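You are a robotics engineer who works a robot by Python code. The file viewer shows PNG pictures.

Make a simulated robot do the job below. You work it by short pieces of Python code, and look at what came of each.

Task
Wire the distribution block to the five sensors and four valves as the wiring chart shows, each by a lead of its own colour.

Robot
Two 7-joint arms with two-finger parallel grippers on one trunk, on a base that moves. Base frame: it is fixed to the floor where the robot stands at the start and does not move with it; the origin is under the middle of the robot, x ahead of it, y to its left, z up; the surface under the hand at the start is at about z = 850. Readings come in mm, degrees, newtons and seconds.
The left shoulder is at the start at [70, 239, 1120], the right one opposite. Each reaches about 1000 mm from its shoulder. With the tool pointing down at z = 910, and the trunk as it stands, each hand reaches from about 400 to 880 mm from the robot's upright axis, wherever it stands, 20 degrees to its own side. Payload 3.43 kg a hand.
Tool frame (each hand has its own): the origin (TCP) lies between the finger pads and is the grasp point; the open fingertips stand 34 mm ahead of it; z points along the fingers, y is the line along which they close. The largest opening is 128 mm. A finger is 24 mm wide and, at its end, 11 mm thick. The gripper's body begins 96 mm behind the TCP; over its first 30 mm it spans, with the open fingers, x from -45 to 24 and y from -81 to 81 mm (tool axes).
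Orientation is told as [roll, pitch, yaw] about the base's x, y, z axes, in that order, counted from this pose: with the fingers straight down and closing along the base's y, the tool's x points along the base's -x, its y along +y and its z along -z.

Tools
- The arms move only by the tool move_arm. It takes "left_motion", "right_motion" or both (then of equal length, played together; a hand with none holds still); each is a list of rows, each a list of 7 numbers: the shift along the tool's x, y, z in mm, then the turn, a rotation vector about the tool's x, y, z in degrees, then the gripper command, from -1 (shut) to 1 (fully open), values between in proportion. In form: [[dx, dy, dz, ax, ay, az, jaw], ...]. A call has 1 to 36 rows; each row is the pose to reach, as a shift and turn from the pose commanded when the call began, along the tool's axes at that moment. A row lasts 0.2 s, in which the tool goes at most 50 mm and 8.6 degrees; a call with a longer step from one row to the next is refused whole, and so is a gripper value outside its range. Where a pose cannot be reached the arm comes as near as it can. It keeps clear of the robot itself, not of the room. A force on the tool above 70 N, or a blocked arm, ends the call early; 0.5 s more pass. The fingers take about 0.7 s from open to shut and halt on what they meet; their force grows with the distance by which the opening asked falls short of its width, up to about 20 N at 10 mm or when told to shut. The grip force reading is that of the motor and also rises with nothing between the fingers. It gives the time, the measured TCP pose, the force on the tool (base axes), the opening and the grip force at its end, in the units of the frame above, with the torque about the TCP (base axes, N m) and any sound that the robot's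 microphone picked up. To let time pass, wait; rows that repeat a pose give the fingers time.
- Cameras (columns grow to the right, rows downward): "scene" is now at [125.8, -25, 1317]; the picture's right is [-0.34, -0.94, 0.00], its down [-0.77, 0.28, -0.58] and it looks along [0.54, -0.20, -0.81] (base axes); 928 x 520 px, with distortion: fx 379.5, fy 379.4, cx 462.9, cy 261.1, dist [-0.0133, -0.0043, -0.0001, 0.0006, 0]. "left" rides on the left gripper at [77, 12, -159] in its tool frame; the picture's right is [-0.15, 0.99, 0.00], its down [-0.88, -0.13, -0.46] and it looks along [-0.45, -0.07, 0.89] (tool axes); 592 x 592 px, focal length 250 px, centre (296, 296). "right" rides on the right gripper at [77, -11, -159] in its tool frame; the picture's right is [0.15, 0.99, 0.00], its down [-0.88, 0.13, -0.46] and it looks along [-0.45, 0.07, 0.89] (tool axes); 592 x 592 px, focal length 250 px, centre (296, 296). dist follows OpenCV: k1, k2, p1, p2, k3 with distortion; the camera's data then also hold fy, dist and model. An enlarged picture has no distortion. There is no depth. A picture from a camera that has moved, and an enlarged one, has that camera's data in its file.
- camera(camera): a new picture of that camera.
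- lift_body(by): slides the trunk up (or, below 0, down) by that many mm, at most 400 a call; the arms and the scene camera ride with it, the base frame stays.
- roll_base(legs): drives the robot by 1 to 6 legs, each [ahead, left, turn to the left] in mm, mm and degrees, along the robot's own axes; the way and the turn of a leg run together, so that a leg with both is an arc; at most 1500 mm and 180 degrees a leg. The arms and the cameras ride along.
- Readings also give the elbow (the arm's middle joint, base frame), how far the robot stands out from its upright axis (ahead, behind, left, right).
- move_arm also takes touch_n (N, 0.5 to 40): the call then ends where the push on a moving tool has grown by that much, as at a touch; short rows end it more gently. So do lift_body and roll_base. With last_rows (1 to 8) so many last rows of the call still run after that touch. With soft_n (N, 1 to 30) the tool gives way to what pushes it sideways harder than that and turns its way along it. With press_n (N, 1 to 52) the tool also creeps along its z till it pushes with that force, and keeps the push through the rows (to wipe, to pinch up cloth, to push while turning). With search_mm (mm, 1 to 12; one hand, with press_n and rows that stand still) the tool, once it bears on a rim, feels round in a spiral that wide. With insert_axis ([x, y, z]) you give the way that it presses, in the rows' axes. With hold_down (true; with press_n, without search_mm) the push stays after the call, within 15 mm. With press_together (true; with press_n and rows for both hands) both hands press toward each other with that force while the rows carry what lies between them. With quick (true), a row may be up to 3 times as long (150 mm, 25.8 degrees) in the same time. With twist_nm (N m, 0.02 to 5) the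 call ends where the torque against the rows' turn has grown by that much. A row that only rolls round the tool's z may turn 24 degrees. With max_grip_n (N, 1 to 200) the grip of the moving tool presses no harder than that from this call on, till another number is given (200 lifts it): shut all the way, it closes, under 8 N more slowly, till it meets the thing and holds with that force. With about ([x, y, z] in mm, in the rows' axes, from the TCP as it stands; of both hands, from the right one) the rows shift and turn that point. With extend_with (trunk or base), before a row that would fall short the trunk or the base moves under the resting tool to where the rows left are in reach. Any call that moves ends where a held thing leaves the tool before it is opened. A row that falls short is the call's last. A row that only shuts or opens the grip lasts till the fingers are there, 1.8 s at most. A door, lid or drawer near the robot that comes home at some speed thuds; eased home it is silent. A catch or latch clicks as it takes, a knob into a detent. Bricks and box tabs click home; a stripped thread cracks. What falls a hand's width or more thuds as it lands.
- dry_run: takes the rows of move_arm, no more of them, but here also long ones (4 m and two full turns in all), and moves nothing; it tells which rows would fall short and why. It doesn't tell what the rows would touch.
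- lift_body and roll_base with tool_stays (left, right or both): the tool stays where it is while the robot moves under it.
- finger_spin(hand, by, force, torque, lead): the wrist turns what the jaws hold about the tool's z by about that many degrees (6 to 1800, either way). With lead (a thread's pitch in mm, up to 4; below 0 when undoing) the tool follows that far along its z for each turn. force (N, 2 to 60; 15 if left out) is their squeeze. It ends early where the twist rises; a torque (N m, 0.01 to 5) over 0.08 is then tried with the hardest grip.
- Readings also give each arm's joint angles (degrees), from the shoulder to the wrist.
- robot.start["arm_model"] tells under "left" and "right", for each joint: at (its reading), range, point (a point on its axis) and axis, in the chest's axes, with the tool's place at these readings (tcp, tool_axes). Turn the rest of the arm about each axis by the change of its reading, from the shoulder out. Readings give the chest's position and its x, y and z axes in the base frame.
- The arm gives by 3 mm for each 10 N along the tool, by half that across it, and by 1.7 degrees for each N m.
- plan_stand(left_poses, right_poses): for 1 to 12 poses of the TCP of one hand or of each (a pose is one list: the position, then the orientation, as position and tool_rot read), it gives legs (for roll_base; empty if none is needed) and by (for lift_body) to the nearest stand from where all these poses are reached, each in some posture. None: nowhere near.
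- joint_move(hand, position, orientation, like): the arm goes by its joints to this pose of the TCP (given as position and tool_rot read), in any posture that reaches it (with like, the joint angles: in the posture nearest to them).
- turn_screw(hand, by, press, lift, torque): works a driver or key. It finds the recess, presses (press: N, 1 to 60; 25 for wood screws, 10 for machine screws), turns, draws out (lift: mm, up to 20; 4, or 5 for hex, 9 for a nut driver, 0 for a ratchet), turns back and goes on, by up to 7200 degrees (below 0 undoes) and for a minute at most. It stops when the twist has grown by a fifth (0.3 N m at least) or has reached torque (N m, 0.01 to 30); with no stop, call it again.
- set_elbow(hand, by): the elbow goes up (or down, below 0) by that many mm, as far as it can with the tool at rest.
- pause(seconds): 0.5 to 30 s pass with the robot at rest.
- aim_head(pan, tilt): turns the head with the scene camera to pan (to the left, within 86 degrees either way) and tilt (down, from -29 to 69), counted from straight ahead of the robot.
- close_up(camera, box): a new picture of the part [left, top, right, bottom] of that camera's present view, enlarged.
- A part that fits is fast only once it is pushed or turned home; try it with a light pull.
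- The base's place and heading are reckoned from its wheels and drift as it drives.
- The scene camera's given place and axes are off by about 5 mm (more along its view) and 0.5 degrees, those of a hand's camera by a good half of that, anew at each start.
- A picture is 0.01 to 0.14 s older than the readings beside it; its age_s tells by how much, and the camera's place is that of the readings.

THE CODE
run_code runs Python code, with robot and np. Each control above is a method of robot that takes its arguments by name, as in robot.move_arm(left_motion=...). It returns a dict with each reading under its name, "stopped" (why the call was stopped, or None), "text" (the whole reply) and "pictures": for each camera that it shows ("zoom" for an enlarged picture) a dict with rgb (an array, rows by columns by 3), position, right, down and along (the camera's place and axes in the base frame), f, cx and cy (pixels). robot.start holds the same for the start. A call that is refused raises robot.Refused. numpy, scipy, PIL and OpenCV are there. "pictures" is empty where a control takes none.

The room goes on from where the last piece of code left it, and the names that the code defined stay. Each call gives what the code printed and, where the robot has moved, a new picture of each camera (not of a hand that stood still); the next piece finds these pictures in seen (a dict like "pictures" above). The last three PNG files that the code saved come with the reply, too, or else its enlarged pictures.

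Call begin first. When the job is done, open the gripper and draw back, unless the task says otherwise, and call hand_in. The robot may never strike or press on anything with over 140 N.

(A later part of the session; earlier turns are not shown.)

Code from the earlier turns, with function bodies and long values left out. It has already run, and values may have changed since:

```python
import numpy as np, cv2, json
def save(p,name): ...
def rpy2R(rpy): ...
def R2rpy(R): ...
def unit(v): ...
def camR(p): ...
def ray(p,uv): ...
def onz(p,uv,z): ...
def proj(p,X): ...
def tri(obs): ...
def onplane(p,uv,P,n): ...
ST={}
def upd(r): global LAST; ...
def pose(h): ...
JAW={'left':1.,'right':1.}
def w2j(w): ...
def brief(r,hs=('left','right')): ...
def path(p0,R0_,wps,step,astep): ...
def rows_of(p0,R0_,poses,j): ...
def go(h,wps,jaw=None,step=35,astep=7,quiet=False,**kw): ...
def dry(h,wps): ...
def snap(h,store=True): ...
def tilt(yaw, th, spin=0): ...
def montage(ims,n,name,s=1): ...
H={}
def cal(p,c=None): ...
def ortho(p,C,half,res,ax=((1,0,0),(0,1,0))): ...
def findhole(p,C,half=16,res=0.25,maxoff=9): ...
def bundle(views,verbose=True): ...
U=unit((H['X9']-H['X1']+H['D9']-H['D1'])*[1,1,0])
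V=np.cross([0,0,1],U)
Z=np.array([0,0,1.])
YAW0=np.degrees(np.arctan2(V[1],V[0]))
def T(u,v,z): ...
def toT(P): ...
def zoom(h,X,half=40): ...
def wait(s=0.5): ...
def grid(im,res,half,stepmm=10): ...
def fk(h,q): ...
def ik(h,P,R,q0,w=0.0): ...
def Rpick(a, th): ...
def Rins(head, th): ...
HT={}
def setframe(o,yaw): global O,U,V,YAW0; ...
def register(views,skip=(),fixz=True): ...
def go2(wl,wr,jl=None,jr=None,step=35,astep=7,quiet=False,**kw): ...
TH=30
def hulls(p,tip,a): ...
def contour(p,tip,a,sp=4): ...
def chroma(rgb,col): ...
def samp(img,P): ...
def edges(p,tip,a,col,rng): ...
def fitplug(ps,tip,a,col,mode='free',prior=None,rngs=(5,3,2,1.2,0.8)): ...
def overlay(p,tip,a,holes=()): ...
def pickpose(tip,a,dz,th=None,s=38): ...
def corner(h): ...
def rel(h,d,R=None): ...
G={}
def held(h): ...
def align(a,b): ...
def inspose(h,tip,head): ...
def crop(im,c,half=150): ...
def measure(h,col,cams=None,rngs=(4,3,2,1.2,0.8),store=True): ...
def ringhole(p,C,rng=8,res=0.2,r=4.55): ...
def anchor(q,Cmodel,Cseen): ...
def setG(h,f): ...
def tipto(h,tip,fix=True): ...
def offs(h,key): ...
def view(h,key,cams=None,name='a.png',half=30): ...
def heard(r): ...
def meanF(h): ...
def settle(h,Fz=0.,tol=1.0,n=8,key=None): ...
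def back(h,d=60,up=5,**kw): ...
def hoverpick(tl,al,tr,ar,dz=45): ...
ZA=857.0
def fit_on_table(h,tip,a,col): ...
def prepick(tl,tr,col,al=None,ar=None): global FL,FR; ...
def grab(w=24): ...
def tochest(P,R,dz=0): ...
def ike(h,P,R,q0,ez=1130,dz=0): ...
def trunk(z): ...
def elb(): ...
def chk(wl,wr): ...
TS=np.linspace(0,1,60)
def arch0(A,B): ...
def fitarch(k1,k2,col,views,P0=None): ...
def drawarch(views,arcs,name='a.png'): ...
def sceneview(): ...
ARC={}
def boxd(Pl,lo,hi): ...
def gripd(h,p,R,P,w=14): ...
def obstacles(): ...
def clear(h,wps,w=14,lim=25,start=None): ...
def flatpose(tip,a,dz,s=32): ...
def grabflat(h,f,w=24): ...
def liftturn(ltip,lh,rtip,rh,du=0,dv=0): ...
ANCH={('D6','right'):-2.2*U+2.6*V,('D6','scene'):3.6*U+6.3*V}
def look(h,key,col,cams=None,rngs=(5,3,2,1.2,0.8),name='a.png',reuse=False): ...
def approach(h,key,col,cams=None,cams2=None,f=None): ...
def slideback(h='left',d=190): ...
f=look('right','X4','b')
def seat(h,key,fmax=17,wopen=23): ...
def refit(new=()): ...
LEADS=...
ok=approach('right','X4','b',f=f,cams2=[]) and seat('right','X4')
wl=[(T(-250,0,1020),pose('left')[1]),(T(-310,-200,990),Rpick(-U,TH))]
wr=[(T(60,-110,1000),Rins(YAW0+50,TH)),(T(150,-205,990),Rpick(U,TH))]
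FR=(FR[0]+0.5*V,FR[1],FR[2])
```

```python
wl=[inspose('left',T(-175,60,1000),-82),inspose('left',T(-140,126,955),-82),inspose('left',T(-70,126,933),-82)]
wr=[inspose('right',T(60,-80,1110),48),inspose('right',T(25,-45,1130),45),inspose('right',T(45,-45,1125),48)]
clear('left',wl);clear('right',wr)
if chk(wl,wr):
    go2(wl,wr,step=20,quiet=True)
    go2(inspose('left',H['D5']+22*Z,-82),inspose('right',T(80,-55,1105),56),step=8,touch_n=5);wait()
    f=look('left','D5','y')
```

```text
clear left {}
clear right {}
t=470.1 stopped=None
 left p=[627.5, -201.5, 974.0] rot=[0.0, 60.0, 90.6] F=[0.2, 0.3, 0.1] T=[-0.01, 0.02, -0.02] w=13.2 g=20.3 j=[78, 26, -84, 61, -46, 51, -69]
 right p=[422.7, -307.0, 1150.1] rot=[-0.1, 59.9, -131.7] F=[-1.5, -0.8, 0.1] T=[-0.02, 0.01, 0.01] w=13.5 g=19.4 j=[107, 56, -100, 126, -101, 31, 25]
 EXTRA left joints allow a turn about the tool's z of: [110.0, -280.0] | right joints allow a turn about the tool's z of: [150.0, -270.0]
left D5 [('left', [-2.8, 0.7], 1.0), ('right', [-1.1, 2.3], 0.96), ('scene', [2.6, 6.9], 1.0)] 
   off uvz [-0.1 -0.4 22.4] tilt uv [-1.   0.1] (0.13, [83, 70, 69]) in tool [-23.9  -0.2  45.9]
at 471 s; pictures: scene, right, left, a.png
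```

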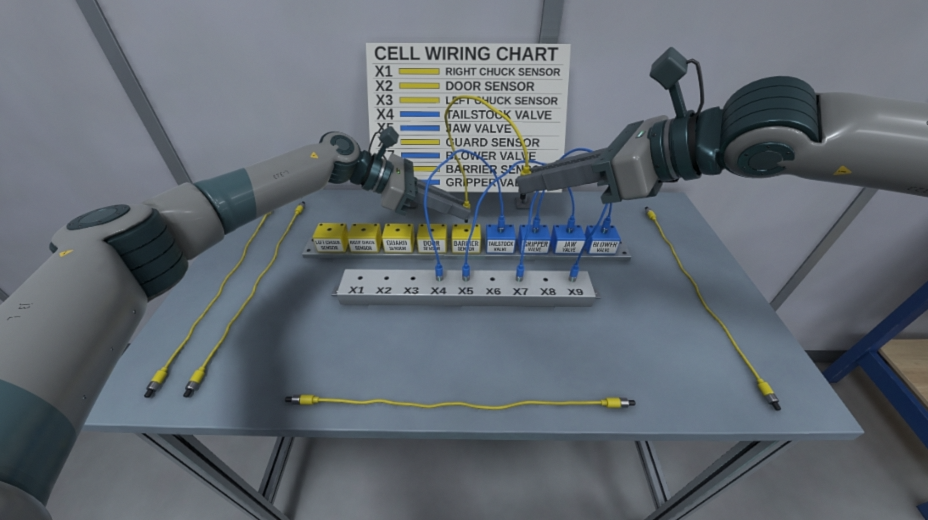

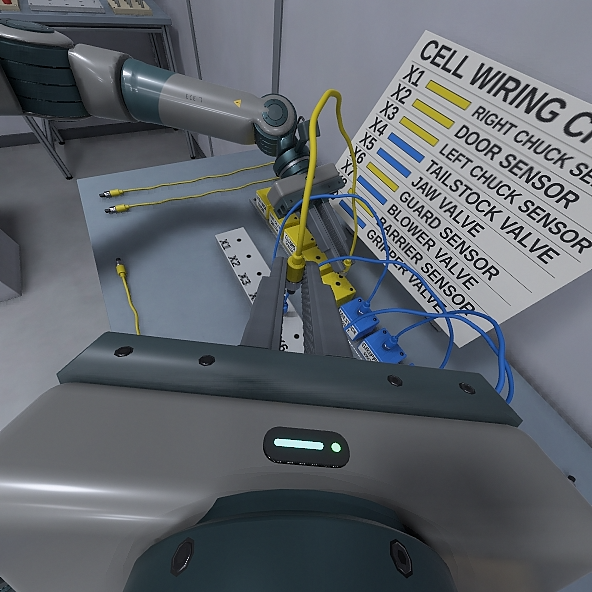

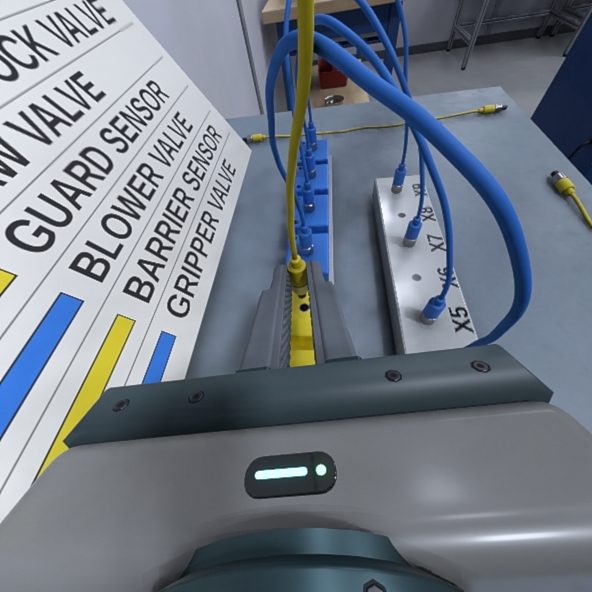

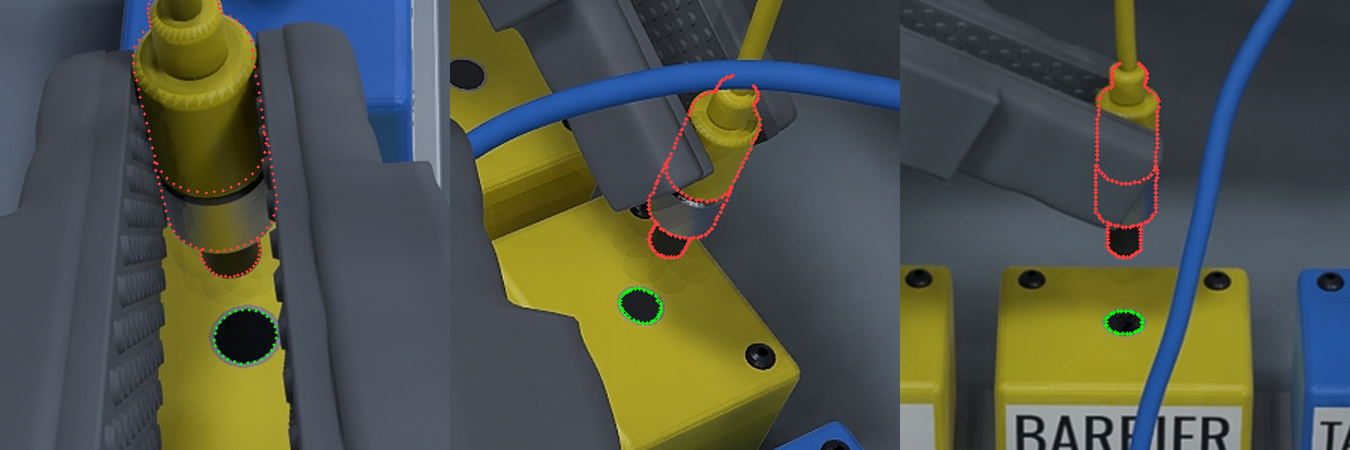

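```python
ok=approach('left','D5','y',f=f) and seat('left','D5')
print(ok)
view('left','D5',name='b.png')
if ok:
    slideback(d=150)
    wr=[inspose('right',T(150,-55,1070),35),inspose('right',T(162,-30,990),24)]
    clear('right',wr);print(dry('right',wr))
    go('right',wr,step=15);trunk(1125);elb()
    wr=[inspose('right',T(158,-8,940),22),inspose('right',H['X8']+22*Z,22)]
    clear('right',wr);print(dry('right',wr))
    go('right',wr,step=8,touch_n=5);wait();elb()
    f=look('right','X8','y',name='c.png')
```

```text
left D5 [('right', [-0.9, 2.1], 0.74), ('scene', [2.5, 6.7], 0.88)] 
   off uvz [-0.2 -0.4  5.5] tilt uv [ 0.  -0.2] (0.09, [61, 63]) in tool [-23.4  -0.3  44.7]
 depth [-0.5  0.7 -5.1]
   [  0.1  -1.5 -10.1] [-1.5, -1.1, 9.1] ['heard: snap']
 settle left F [ 1.2 -0.6 -5.2] off [-1.7  0.9 -9.3] 7
CAME UP
False
at 490 s; pictures: scene, left, a.png, b.png
```

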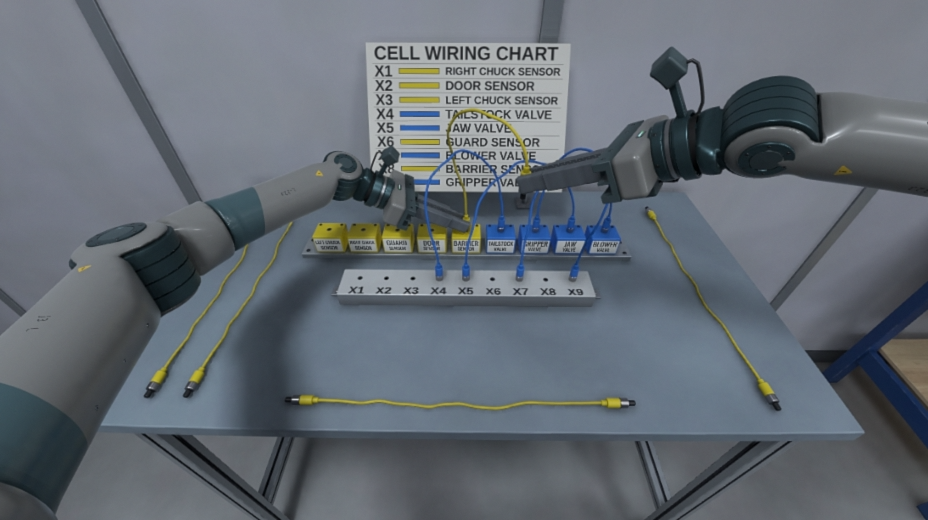

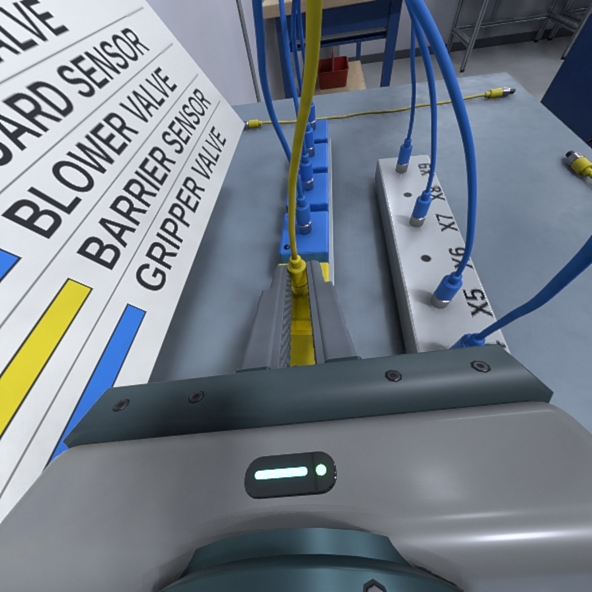

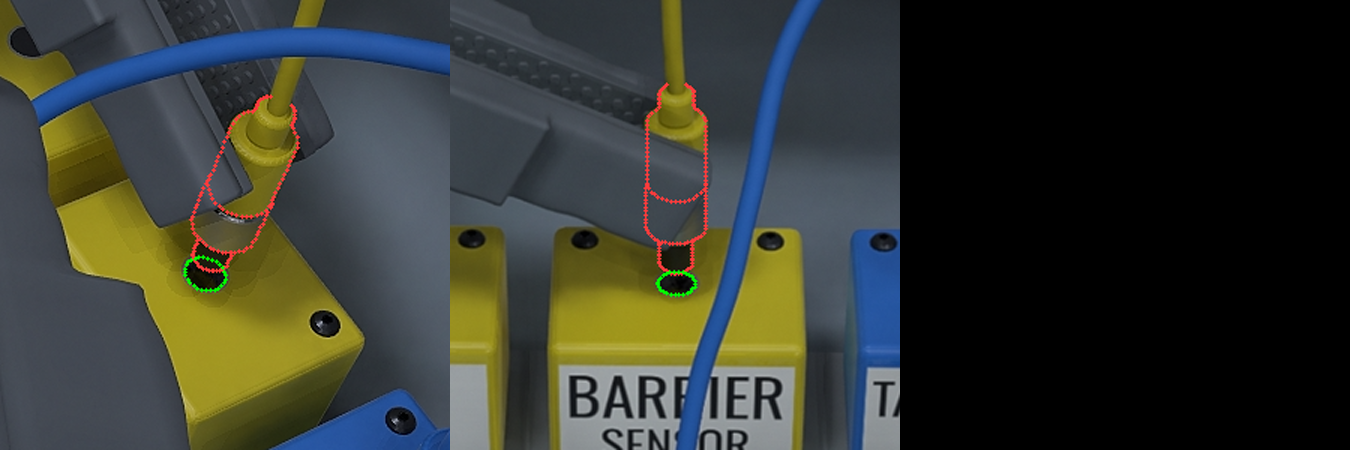

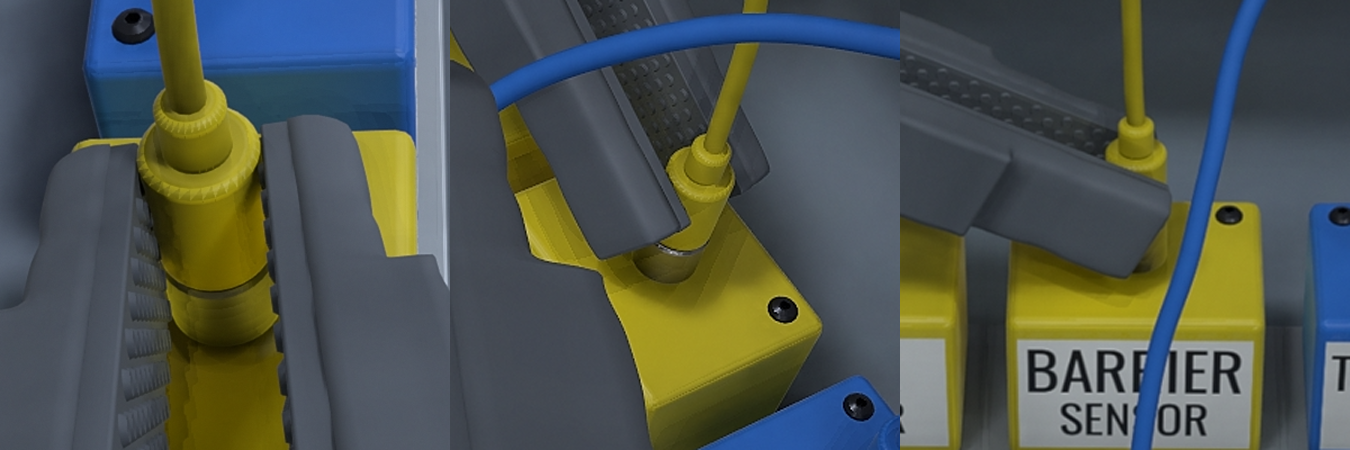

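```python
settle('left',0,tol=1.5,n=4,key='D5')
def depthcheck(key,col,cams,name='a.png'):
    qs=[]
    for c in cams:
        q=cal(zoom(c,H[key]+15*Z,50 if c!='scene' else 44));qs.append(anchor(q,H[key],H[key]+ANCH[key,c]))
    f=fitplug(qs,H[key]-12*Z,-Z,col,rngs=(3,2,1.2,0.8));o=f[0]-H[key]
    print('seated',key,np.array([o@U,o@V,o[2]]),f[2])
    montage([crop(overlay(q,f[0],f[1],[H[key]]),proj(q,H[key]+15*Z),150) for q in qs],3,name)
depthcheck('D5','y',['right','scene'])
```

```text
settle left F [ 2.1 -1.1 -1.5] off [-1.8  0.8 -9.4] 3
seated D5 [ -0.3   1.  -10.3] (0.13, [40, 57])
at 494 s; pictures: scene, a.png
```

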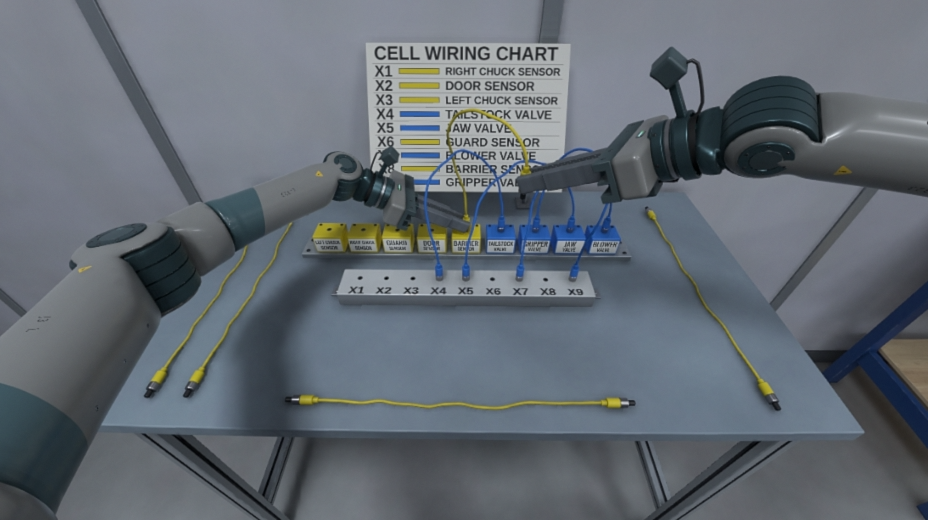

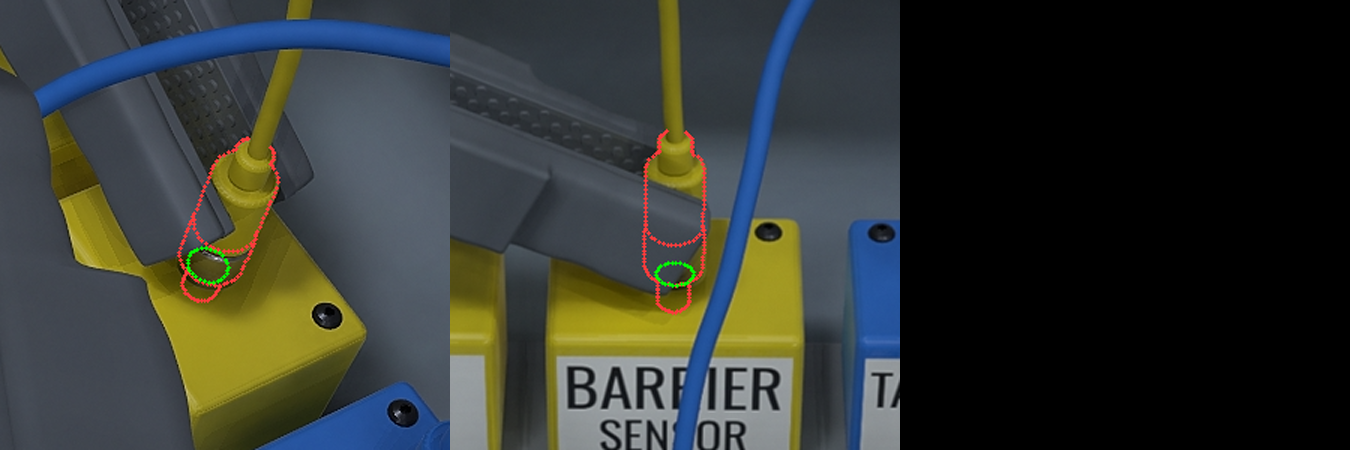

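```python
def sz(key,c='scene'):
    q=cal(zoom(c,H[key]+15*Z,50 if c!='scene' else 44));return q
q1=sz('D5');r1=sz('D5','right')
settle('left',12,tol=1.5,n=6,key='D5')
q2=sz('D5');r2=sz('D5','right')
depthcheck('D5','y',['right','scene'],'b.png')
settle('left',2,tol=1.5,n=5,key='D5')
go('left',rel('left',[0,0,0]),jaw=w2j(24),quiet=True);wait()
q3=sz('D5');r3=sz('D5','right')
depthcheck('D5','y',['right','scene'],'b.png')
montage([crop(q['rgb'],proj(q,H['D5']+15*Z),100) for q in(q1,q2,q3,r1,r2,r3)],3,'a.png')
```

```text
settle left F [-0.6  0.2 12. ] off [-0.6  0.1 -9.3] 2
seated D5 [  0.5  -0.6 -10.6] (0.13, [42, 43])
 settle left F [0.7 0.7 2.8] off [-0.5  0.2 -9.2] 1
seated D5 [  1.5   0.2 -11.5] (0.24, [43, 48])
at 501 s; pictures: scene, left, b.png, a.png
```

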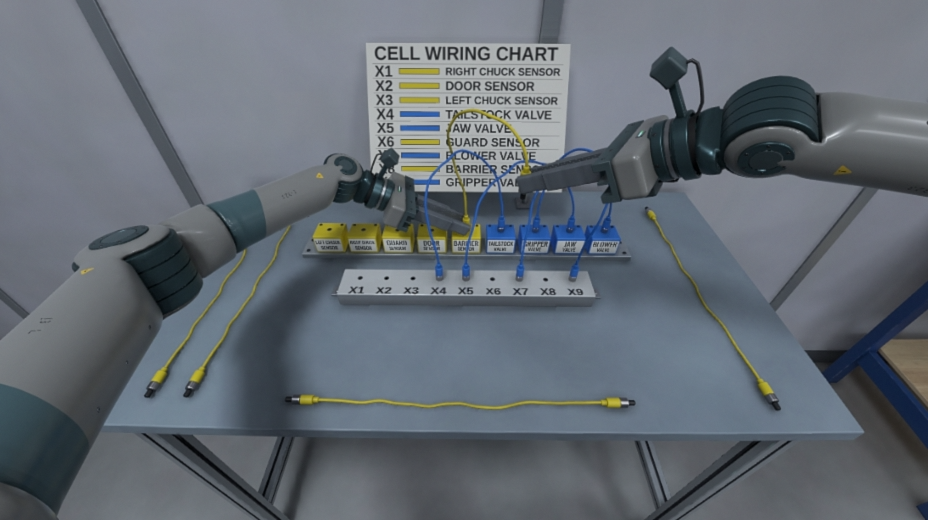

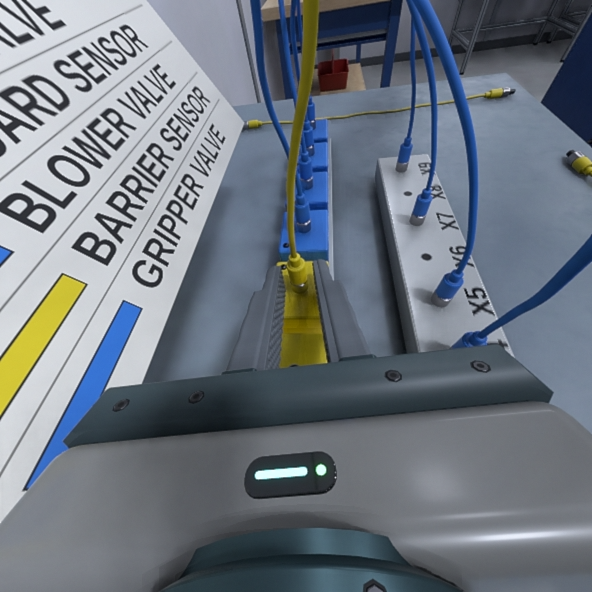

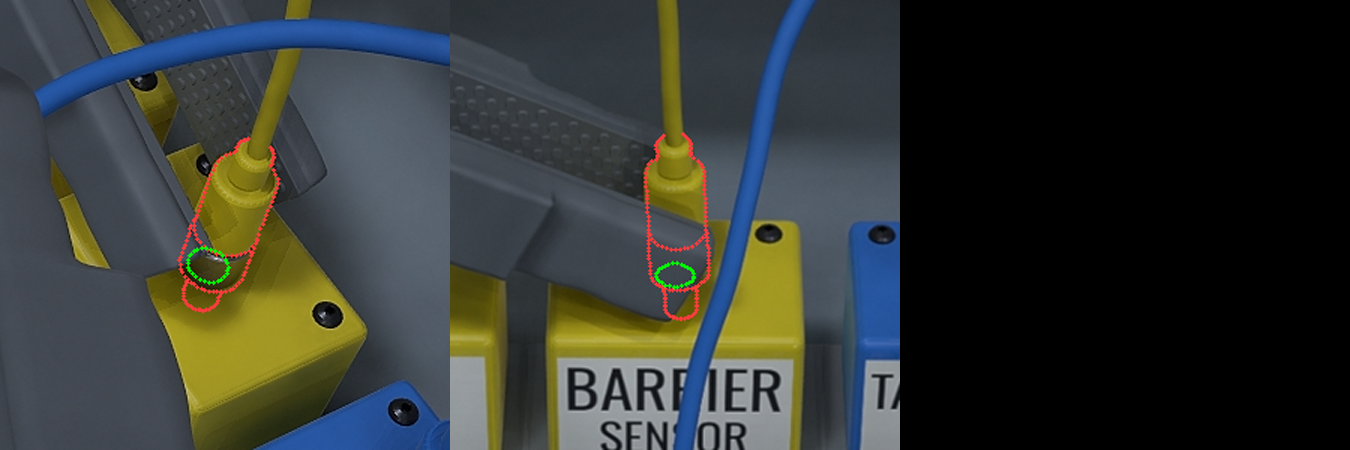

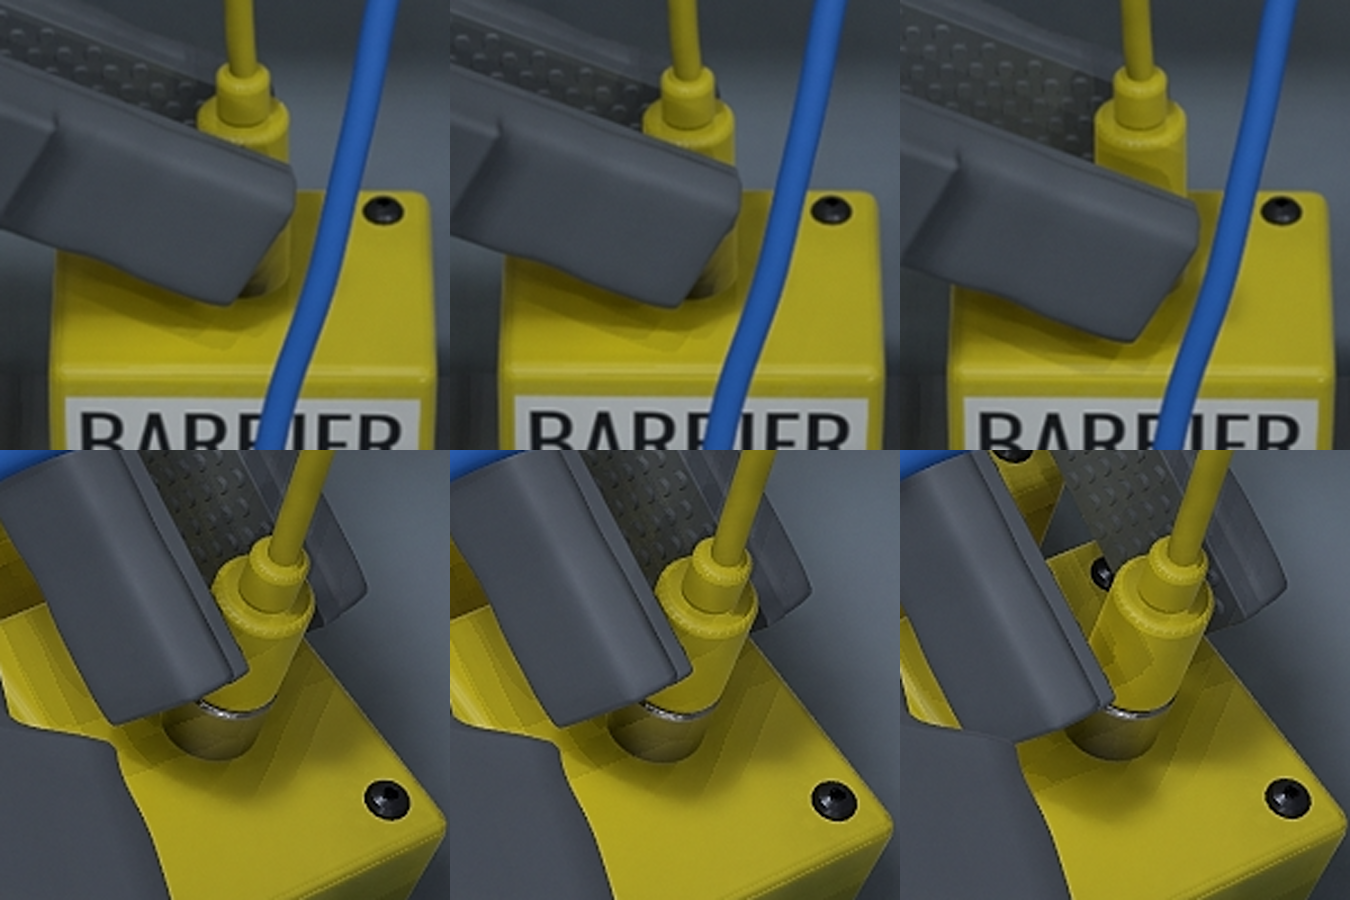

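```python
def seat(h,key,fmax=17,wopen=23):
    p0,Q0=pose(h);ps=path(p0,Q0,[tipto(h,H[key]-13*Z,fix=False)],1,7)
    r=upd(robot.move_arm(**{h+'_motion':rows_of(p0,Q0,ps,JAW[h])},touch_n=6));o=offs(h,key);print(' depth',o)
    snapd=bool(heard(r))
    if o[2]>-4: print('NOT IN HOLE');return False
    for i in range(14):
        if snapd: break
        F=np.array(ST[h+'_force']);d=np.r_[np.clip(F[:2]*0.15,-0.5,0.5),-2.5 if F[2]<8 else -1.5]
        r=go(h,rel(h,d),step=0.9,quiet=True)
        snapd=any('snap' in s or 'click' in s for s in heard(r))
        if r['stopped'] or r[h+'_force'][2]>fmax: break
    o1=offs(h,key);print('  ',o1,r[h+'_force'],heard(r))
    if not snapd: print('NO SNAP');return False
    F=settle(h,-3,tol=1.2,n=5,key=key);o=offs(h,key)
    if o[2]>o1[2]+2.5 or F[2]>-1.2: print('CHECK PULL');return False
    settle(h,7,tol=2.5,n=2,key=key)
    settle(h,1,tol=2,n=2,key=key)
    go(h,rel(h,[0,0,0]),jaw=w2j(wopen),quiet=True);wait()
    return True
slideback(d=150)
wr=[inspose('right',T(150,-55,1070),35),inspose('right',T(162,-30,990),24)]
clear('right',wr);print(dry('right',wr))
go('right',wr,step=15);trunk(1125);elb()
wr=[inspose('right',T(158,-8,940),22),inspose('right',H['X8']+22*Z,22)]
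clear('right',wr);print(dry('right',wr))
go('right',wr,step=8,touch_n=5);wait();elb()
f=look('right','X8','y',name='c.png')
```

```text
clear right {}
every row is in reach
t=510.2 stopped=None
 right p=[431.7, -378.5, 1034.6] rot=[-0.6, 60.0, -164.2] F=[-0.2, -0.3, 0.0] T=[0.0, 0.01, 0.0] w=13.4 g=19.7 j=[86, 57, -95, 136, -154, 58, 75]
 EXTRA right joints allow a turn about the tool's z of: [190.0, -270.0]
trunk None [-150.7, -124.5, 1128.2]
elbows [-486.2 -249.  1079.3] [ 581.5 -341.3 1153.4]
clear right {('L9', 'fing'): (24, 0.86)}
every row is in reach
t=516.2 stopped=None
 right p=[460.4, -374.5, 950.3] rot=[0.2, 59.9, -165.4] F=[-0.2, 0.0, -0.3] T=[0.04, -0.02, 0.02] w=13.4 g=20.6 j=[86, 54, -95, 132, -155, 59, 76]
 EXTRA right joints allow a turn about the tool's z of: [190.0, -270.0]
elbows [-482.1 -247.5 1080. ] [ 567.3 -323.1 1102.1]
right X8 [('right', [0.3, 3.4], 0.97), ('left', [-4.7, 2.4], 0.73), ('scene', [4.0, 3.6], 1.0)] 
   off uvz [-0.9 -0.  22.8] tilt uv [-0.2 -0.2] (0.14, [88, 71, 65]) in tool [-24.8  -0.6  46.7]
at 517 s; pictures: scene, right, left, c.png
```

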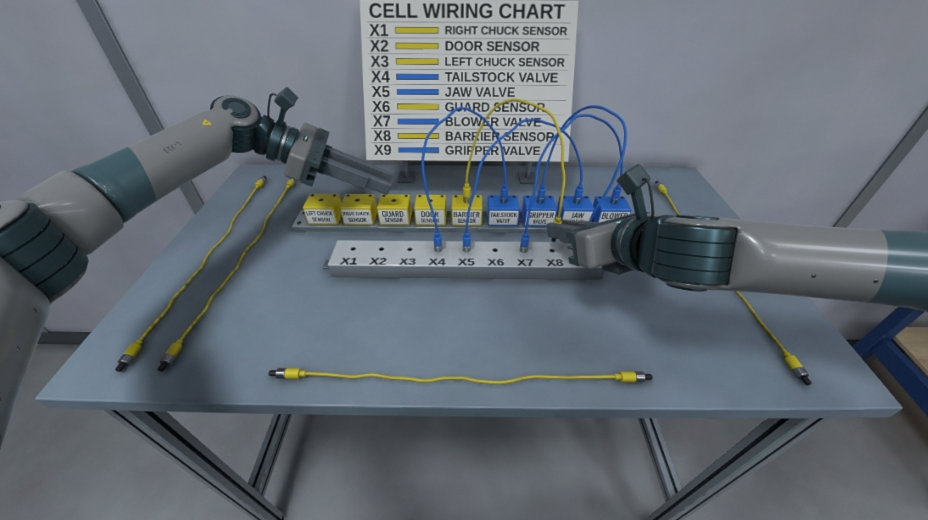

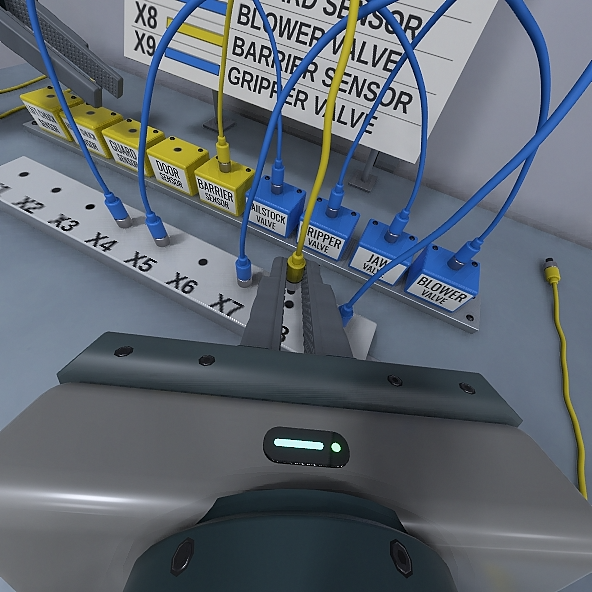

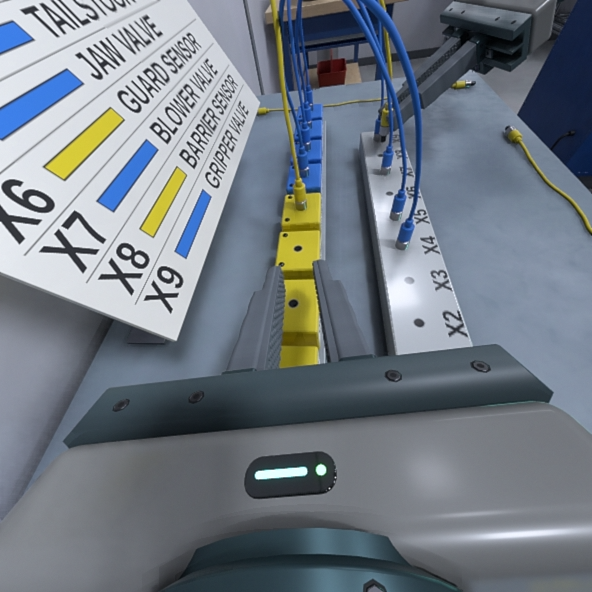

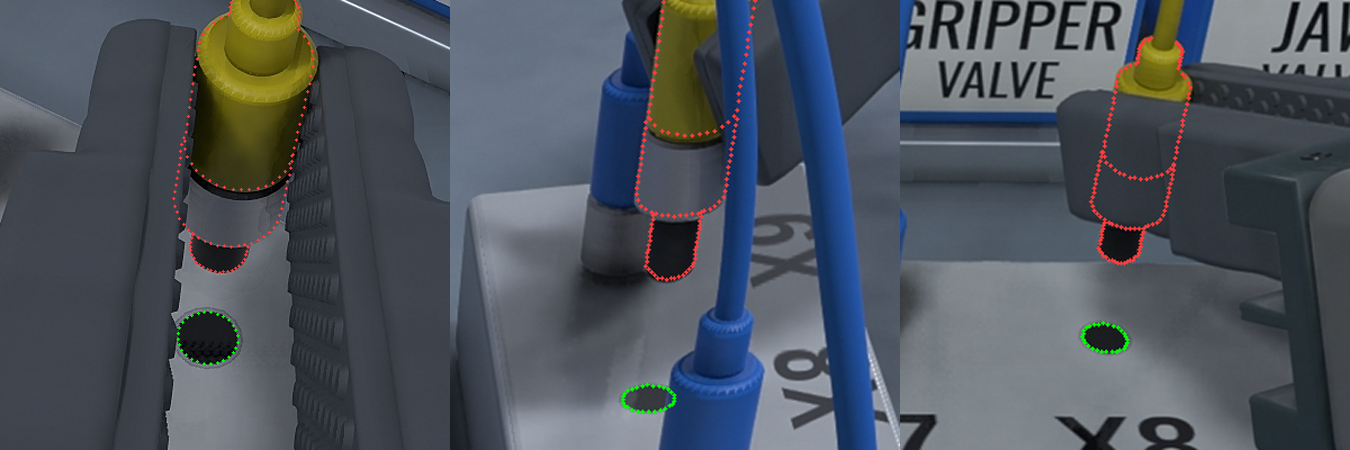

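```python
ok=approach('right','X8','y',f=f,cams2=[]) and seat('right','X8')
print(ok);elb()
view('right','X8',name='b.png')
if ok:
    back('right',60,20);trunk(1200);wait()
    vs=[cal(snap('left',False)),cal(snap('right',False)),sceneview()]
    ARC['L8']=fitarch('X8','D5','y',vs);ARC['L4']=fitarch('X4','D6','b',vs,ARC['L4']);drawarch(vs,ARC.values(),'c.png')
    for k in('L8','L4'): print(k,[np.round(toT(p)).astype(int).tolist() for p in ARC[k][::6]])
```

```text
depth [ 2.4 -0.8 -6.9]
   [ 1.4 -0.9 -9.8] [-0.8, -0.1, 8.9] ['heard: snap']
 settle right F [-0.9  0.1 -1.8] off [  1.1  -1.3 -10.7] 4
 settle right F [-0.9 -0.5  7.9] off [  0.8  -0.8 -10. ] 1
 settle right F [-0.5  1.   2.3] off [ 0.8 -0.8 -9.9] 1
True
elbows [-484.3 -249.9 1075.4] [ 563.9 -322.8 1076.4]
trunk None [-151.5, -124.4, 1201.5]
L8 [[156, 0, 923], [156, 9, 965], [156, 24, 1013], [153, 43, 1054], [137, 70, 1080], [106, 97, 1096], [69, 116, 1093], [37, 125, 1066], [15, 126, 1025], [3, 123, 981]]
L4 [[-52, 0, 923], [-60, 6, 964], [-70, 15, 1009], [-70, 30, 1050], [-57, 59, 1077], [-28, 89, 1096], [9, 109, 1095], [42, 119, 1068], [62, 126, 1028], [72, 125, 983]]
at 543 s; pictures: scene, right, b.png, c.png
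```

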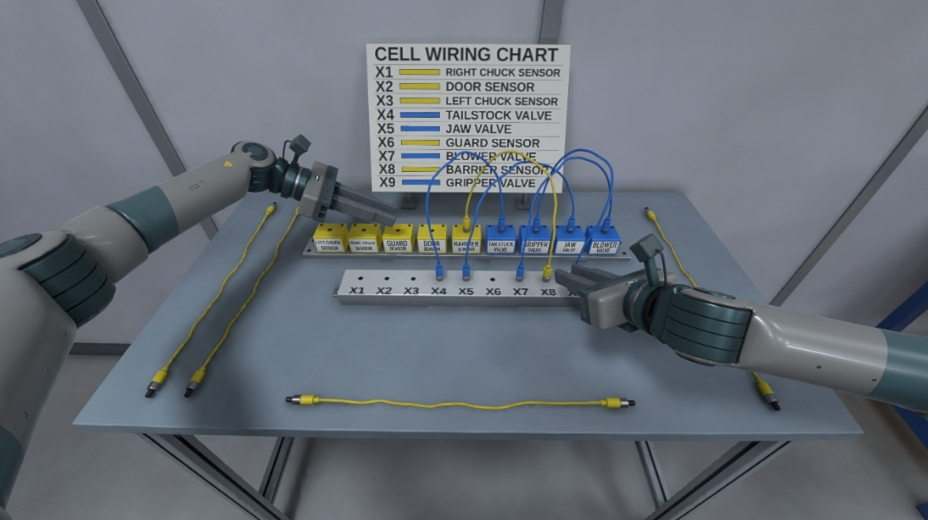

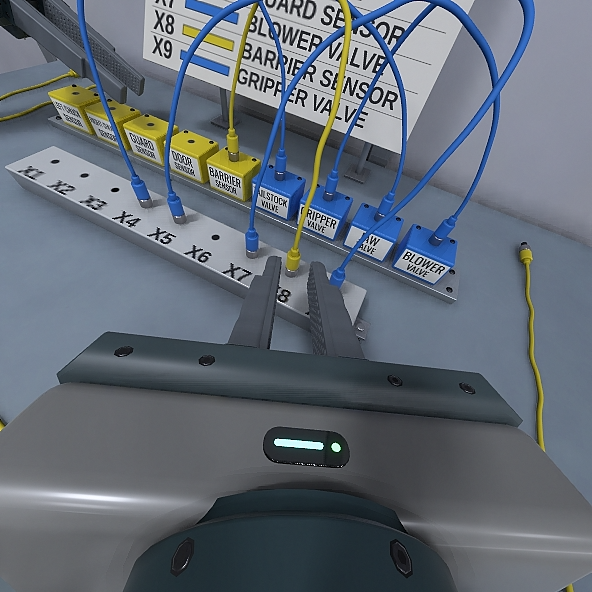

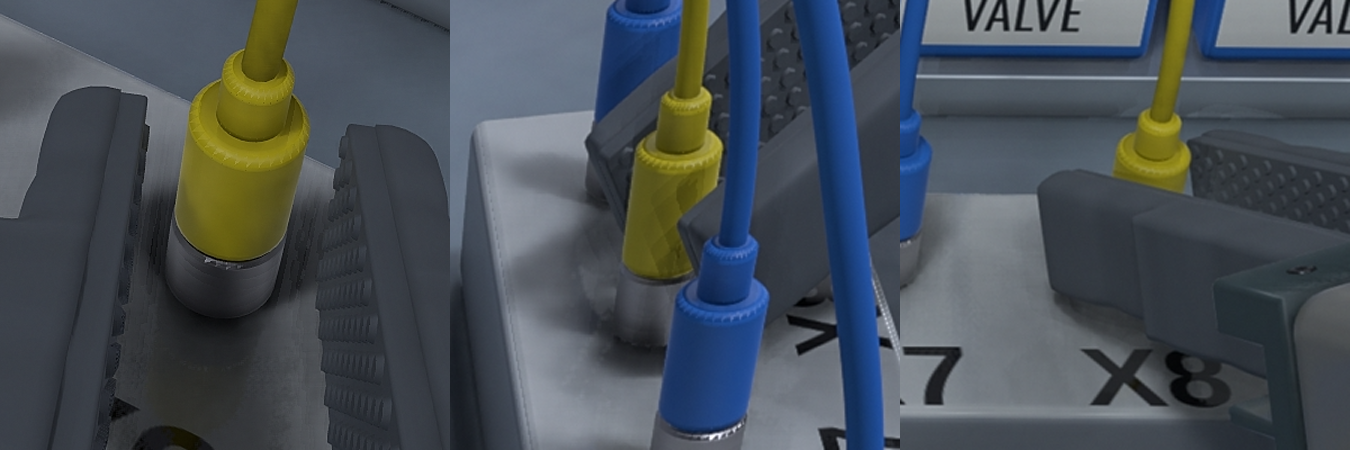

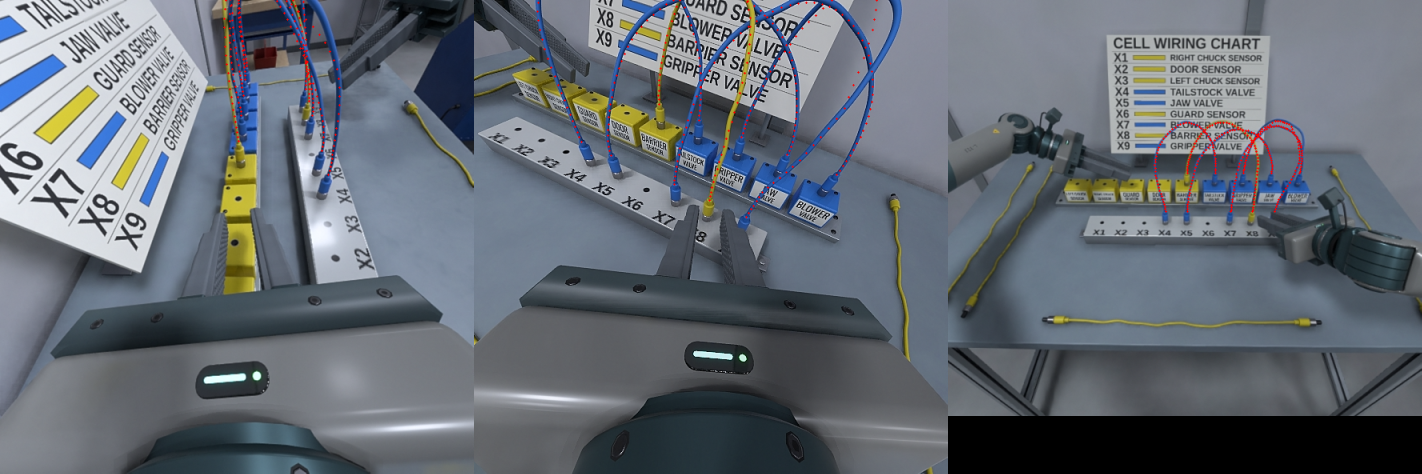

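```python
elb()
wl=[(T(-240,0,1020),pose('left')[1]),(T(-235,-225,990),Rpick(-U,TH))]
wr=[(T(215,-100,1010),Rins(YAW0+48,TH)),(T(230,-225,990),Rpick(U,TH))]
clear('left',wl,30);clear('right',wr,30)
if chk(wl,wr):
    go2(wl,wr,astep=6);elb()
    prepick(T(-280,-242,ZA),T(263,-239,ZA),'y')
```

```text
elbows [-471.5 -248.6 1117.3] [ 582.8 -374.9 1071.9]
clear left {}
clear right {}
t=547.4 stopped=None
 left p=[315.6, 48.2, 990.4] rot=[-0.1, -29.9, 82.4] F=[-0.7, 0.8, 0.7] T=[0.01, 0.01, -0.01] w=24.4 g=0.1 j=[108, 31, -112, 130, -84, 100, 5]
 right p=[255.1, -410.2, 992.0] rot=[-0.1, -30.2, -97.7] F=[0.5, -0.4, -0.8] T=[0.01, 0.02, -0.01] w=23.4 g=0.1 j=[108, 31, -113, 130, -83, 100, 6]
 EXTRA left joints allow a turn about the tool's z of: [170.0, -170.0] | right joints allow a turn about the tool's z of: [170.0, -170.0]
elbows [-437.3 -233.3 1308.8] [ 429.2 -227.3 1311.6]
t=548.8 stopped=None
 left p=[299.0, 48.5, 914.8] rot=[0.0, -30.1, 82.3] F=[-0.6, 0.2, 0.1] T=[-0.03, 0.0, 0.01] w=29.3 g=0.1 j=[100, 29, -117, 131, -93, 97, 11]
 right p=[240.5, -393.5, 913.6] rot=[0.1, -29.9, -98.0] F=[-0.1, -0.1, -0.2] T=[-0.03, -0.02, 0.02] w=30.4 g=0.0 j=[100, 27, -117, 130, -92, 96, 12]
 EXTRA left joints allow a turn about the tool's z of: [180.0, -160.0] | right joints allow a turn about the tool's z of: [160.0, -180.0]
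left table plug [-278.2 -239.6  857. ] dir 179.8 (0.19, [96]) 1.0
right table plug [ 261.7 -238.4  857. ] dir -0.0 (0.15, [98]) 0.94
at 549 s; pictures: scene, right, left, a.png
```

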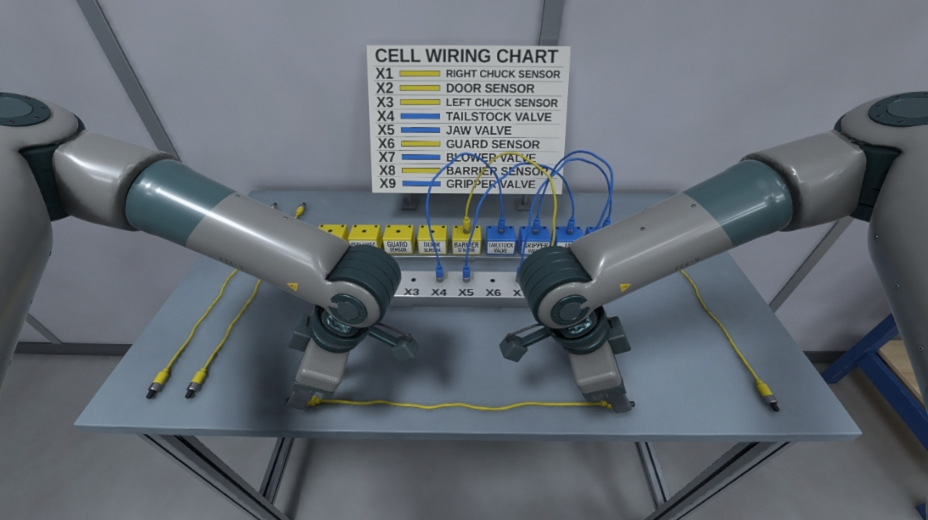

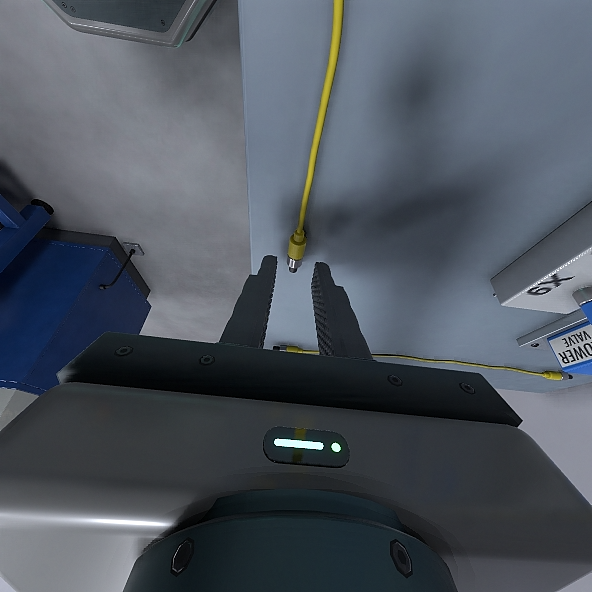

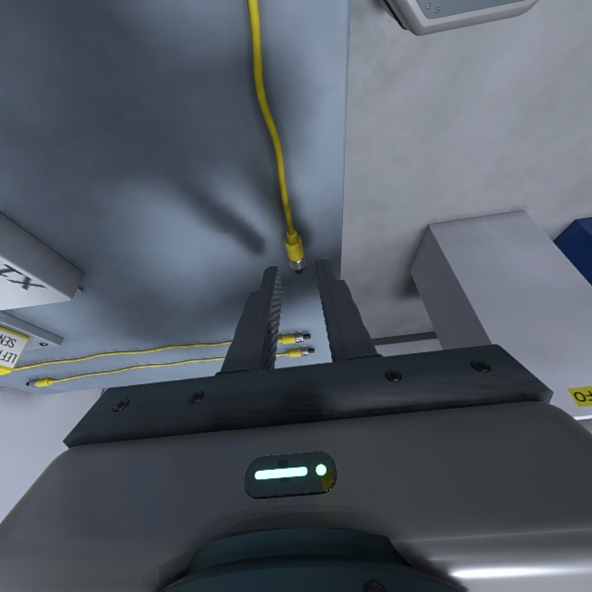

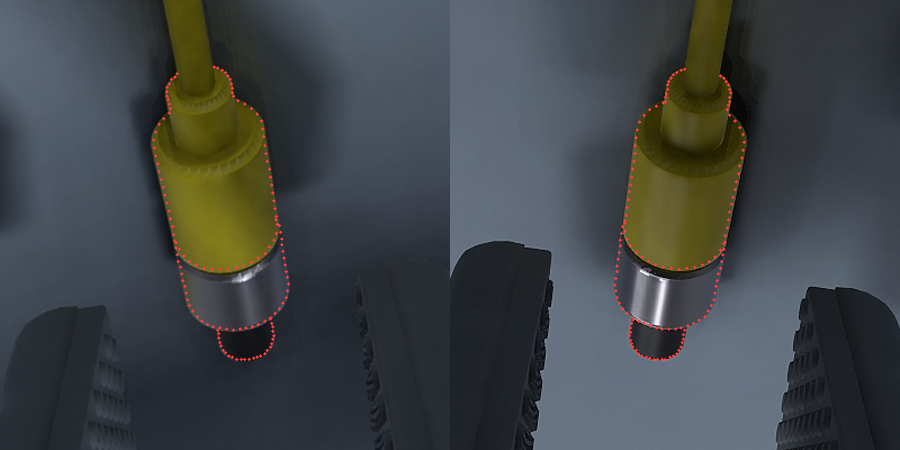

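```python
def todevice(key,col,rhold,lh=-80,rh=56):
    u=HT[key][0]
    wl=[inspose('left',T(u-130,50,1000),lh),inspose('left',T(u-110,124,950),lh),inspose('left',T(u-60,124,933),lh)]
    wr=[inspose('right',T(rhold[0]-10,rhold[1]-25,rhold[2]),48),inspose('right',T(rhold[0]-40,rhold[1]+5,rhold[2]+20),48),inspose('right',T(rhold[0]-25,rhold[1]+5,rhold[2]+15),52)]
    fin=inspose('left',H[key]+22*Z,lh),inspose('right',T(*rhold),rh)
    clear('left',wl+[fin[0]]);clear('right',wr+[fin[1]])
    print('gaps',[round(float(np.linalg.norm(a[0]+a[1]@G['left'][0]-b[0]-b[1]@G['right'][0]))) for a,b in zip(wl,wr)])
    if not chk(wl+[fin[0]],wr+[fin[1]]): return None
    go2(wl,wr,step=20,quiet=True)
    go2(*fin,step=8,touch_n=5);wait()
    return look('left',key,col)
if grab() and liftturn(T(-180,-90,1010),-80,T(90,-105,1010),50,du=-30,dv=70):
    f=todevice('D4','y',(0,-65,1095))
```

```text
left touch [-238.9 -239.6  850.8]
right touch [ 222.2 -239.5  849.6]
widths 13.4 13.6
clear left {}
clear right {}
elbows [-620.2 -397.6 1185.1] [ 593.2 -357.3 1182.9]
clear left {}
clear right {}
gaps [257, 286, 278]
t=572.2 stopped=None
 left p=[635.7, -129.8, 974.9] rot=[-0.1, 60.1, 92.3] F=[0.7, -0.1, -0.5] T=[0.0, -0.01, -0.02] w=13.4 g=19.4 j=[79, 32, -86, 63, -41, 52, -73]
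 right p=[424.5, -228.4, 1139.3] rot=[0.2, 60.1, -131.5] F=[-0.1, 0.1, 0.7] T=[-0.01, 0.01, 0.01] w=13.6 g=20.3 j=[96, 46, -87, 128, -119, 41, 42]
 EXTRA left joints allow a turn about the tool's z of: [110.0, -280.0] | right joints allow a turn about the tool's z of: [180.0, -270.0]
left D4 [('left', [-1.7, 1.4], 1.0), ('right', [-2.4, 3.0], 0.96), ('scene', [2.2, 7.7], 0.76)] 
   off uvz [ 1.5 -0.8 22. ] tilt uv [-0.4 -0.2] (0.16, [63, 78, 79]) in tool [-24.9  -0.5  46.8]
at 573 s; pictures: scene, right, left, a.png
```

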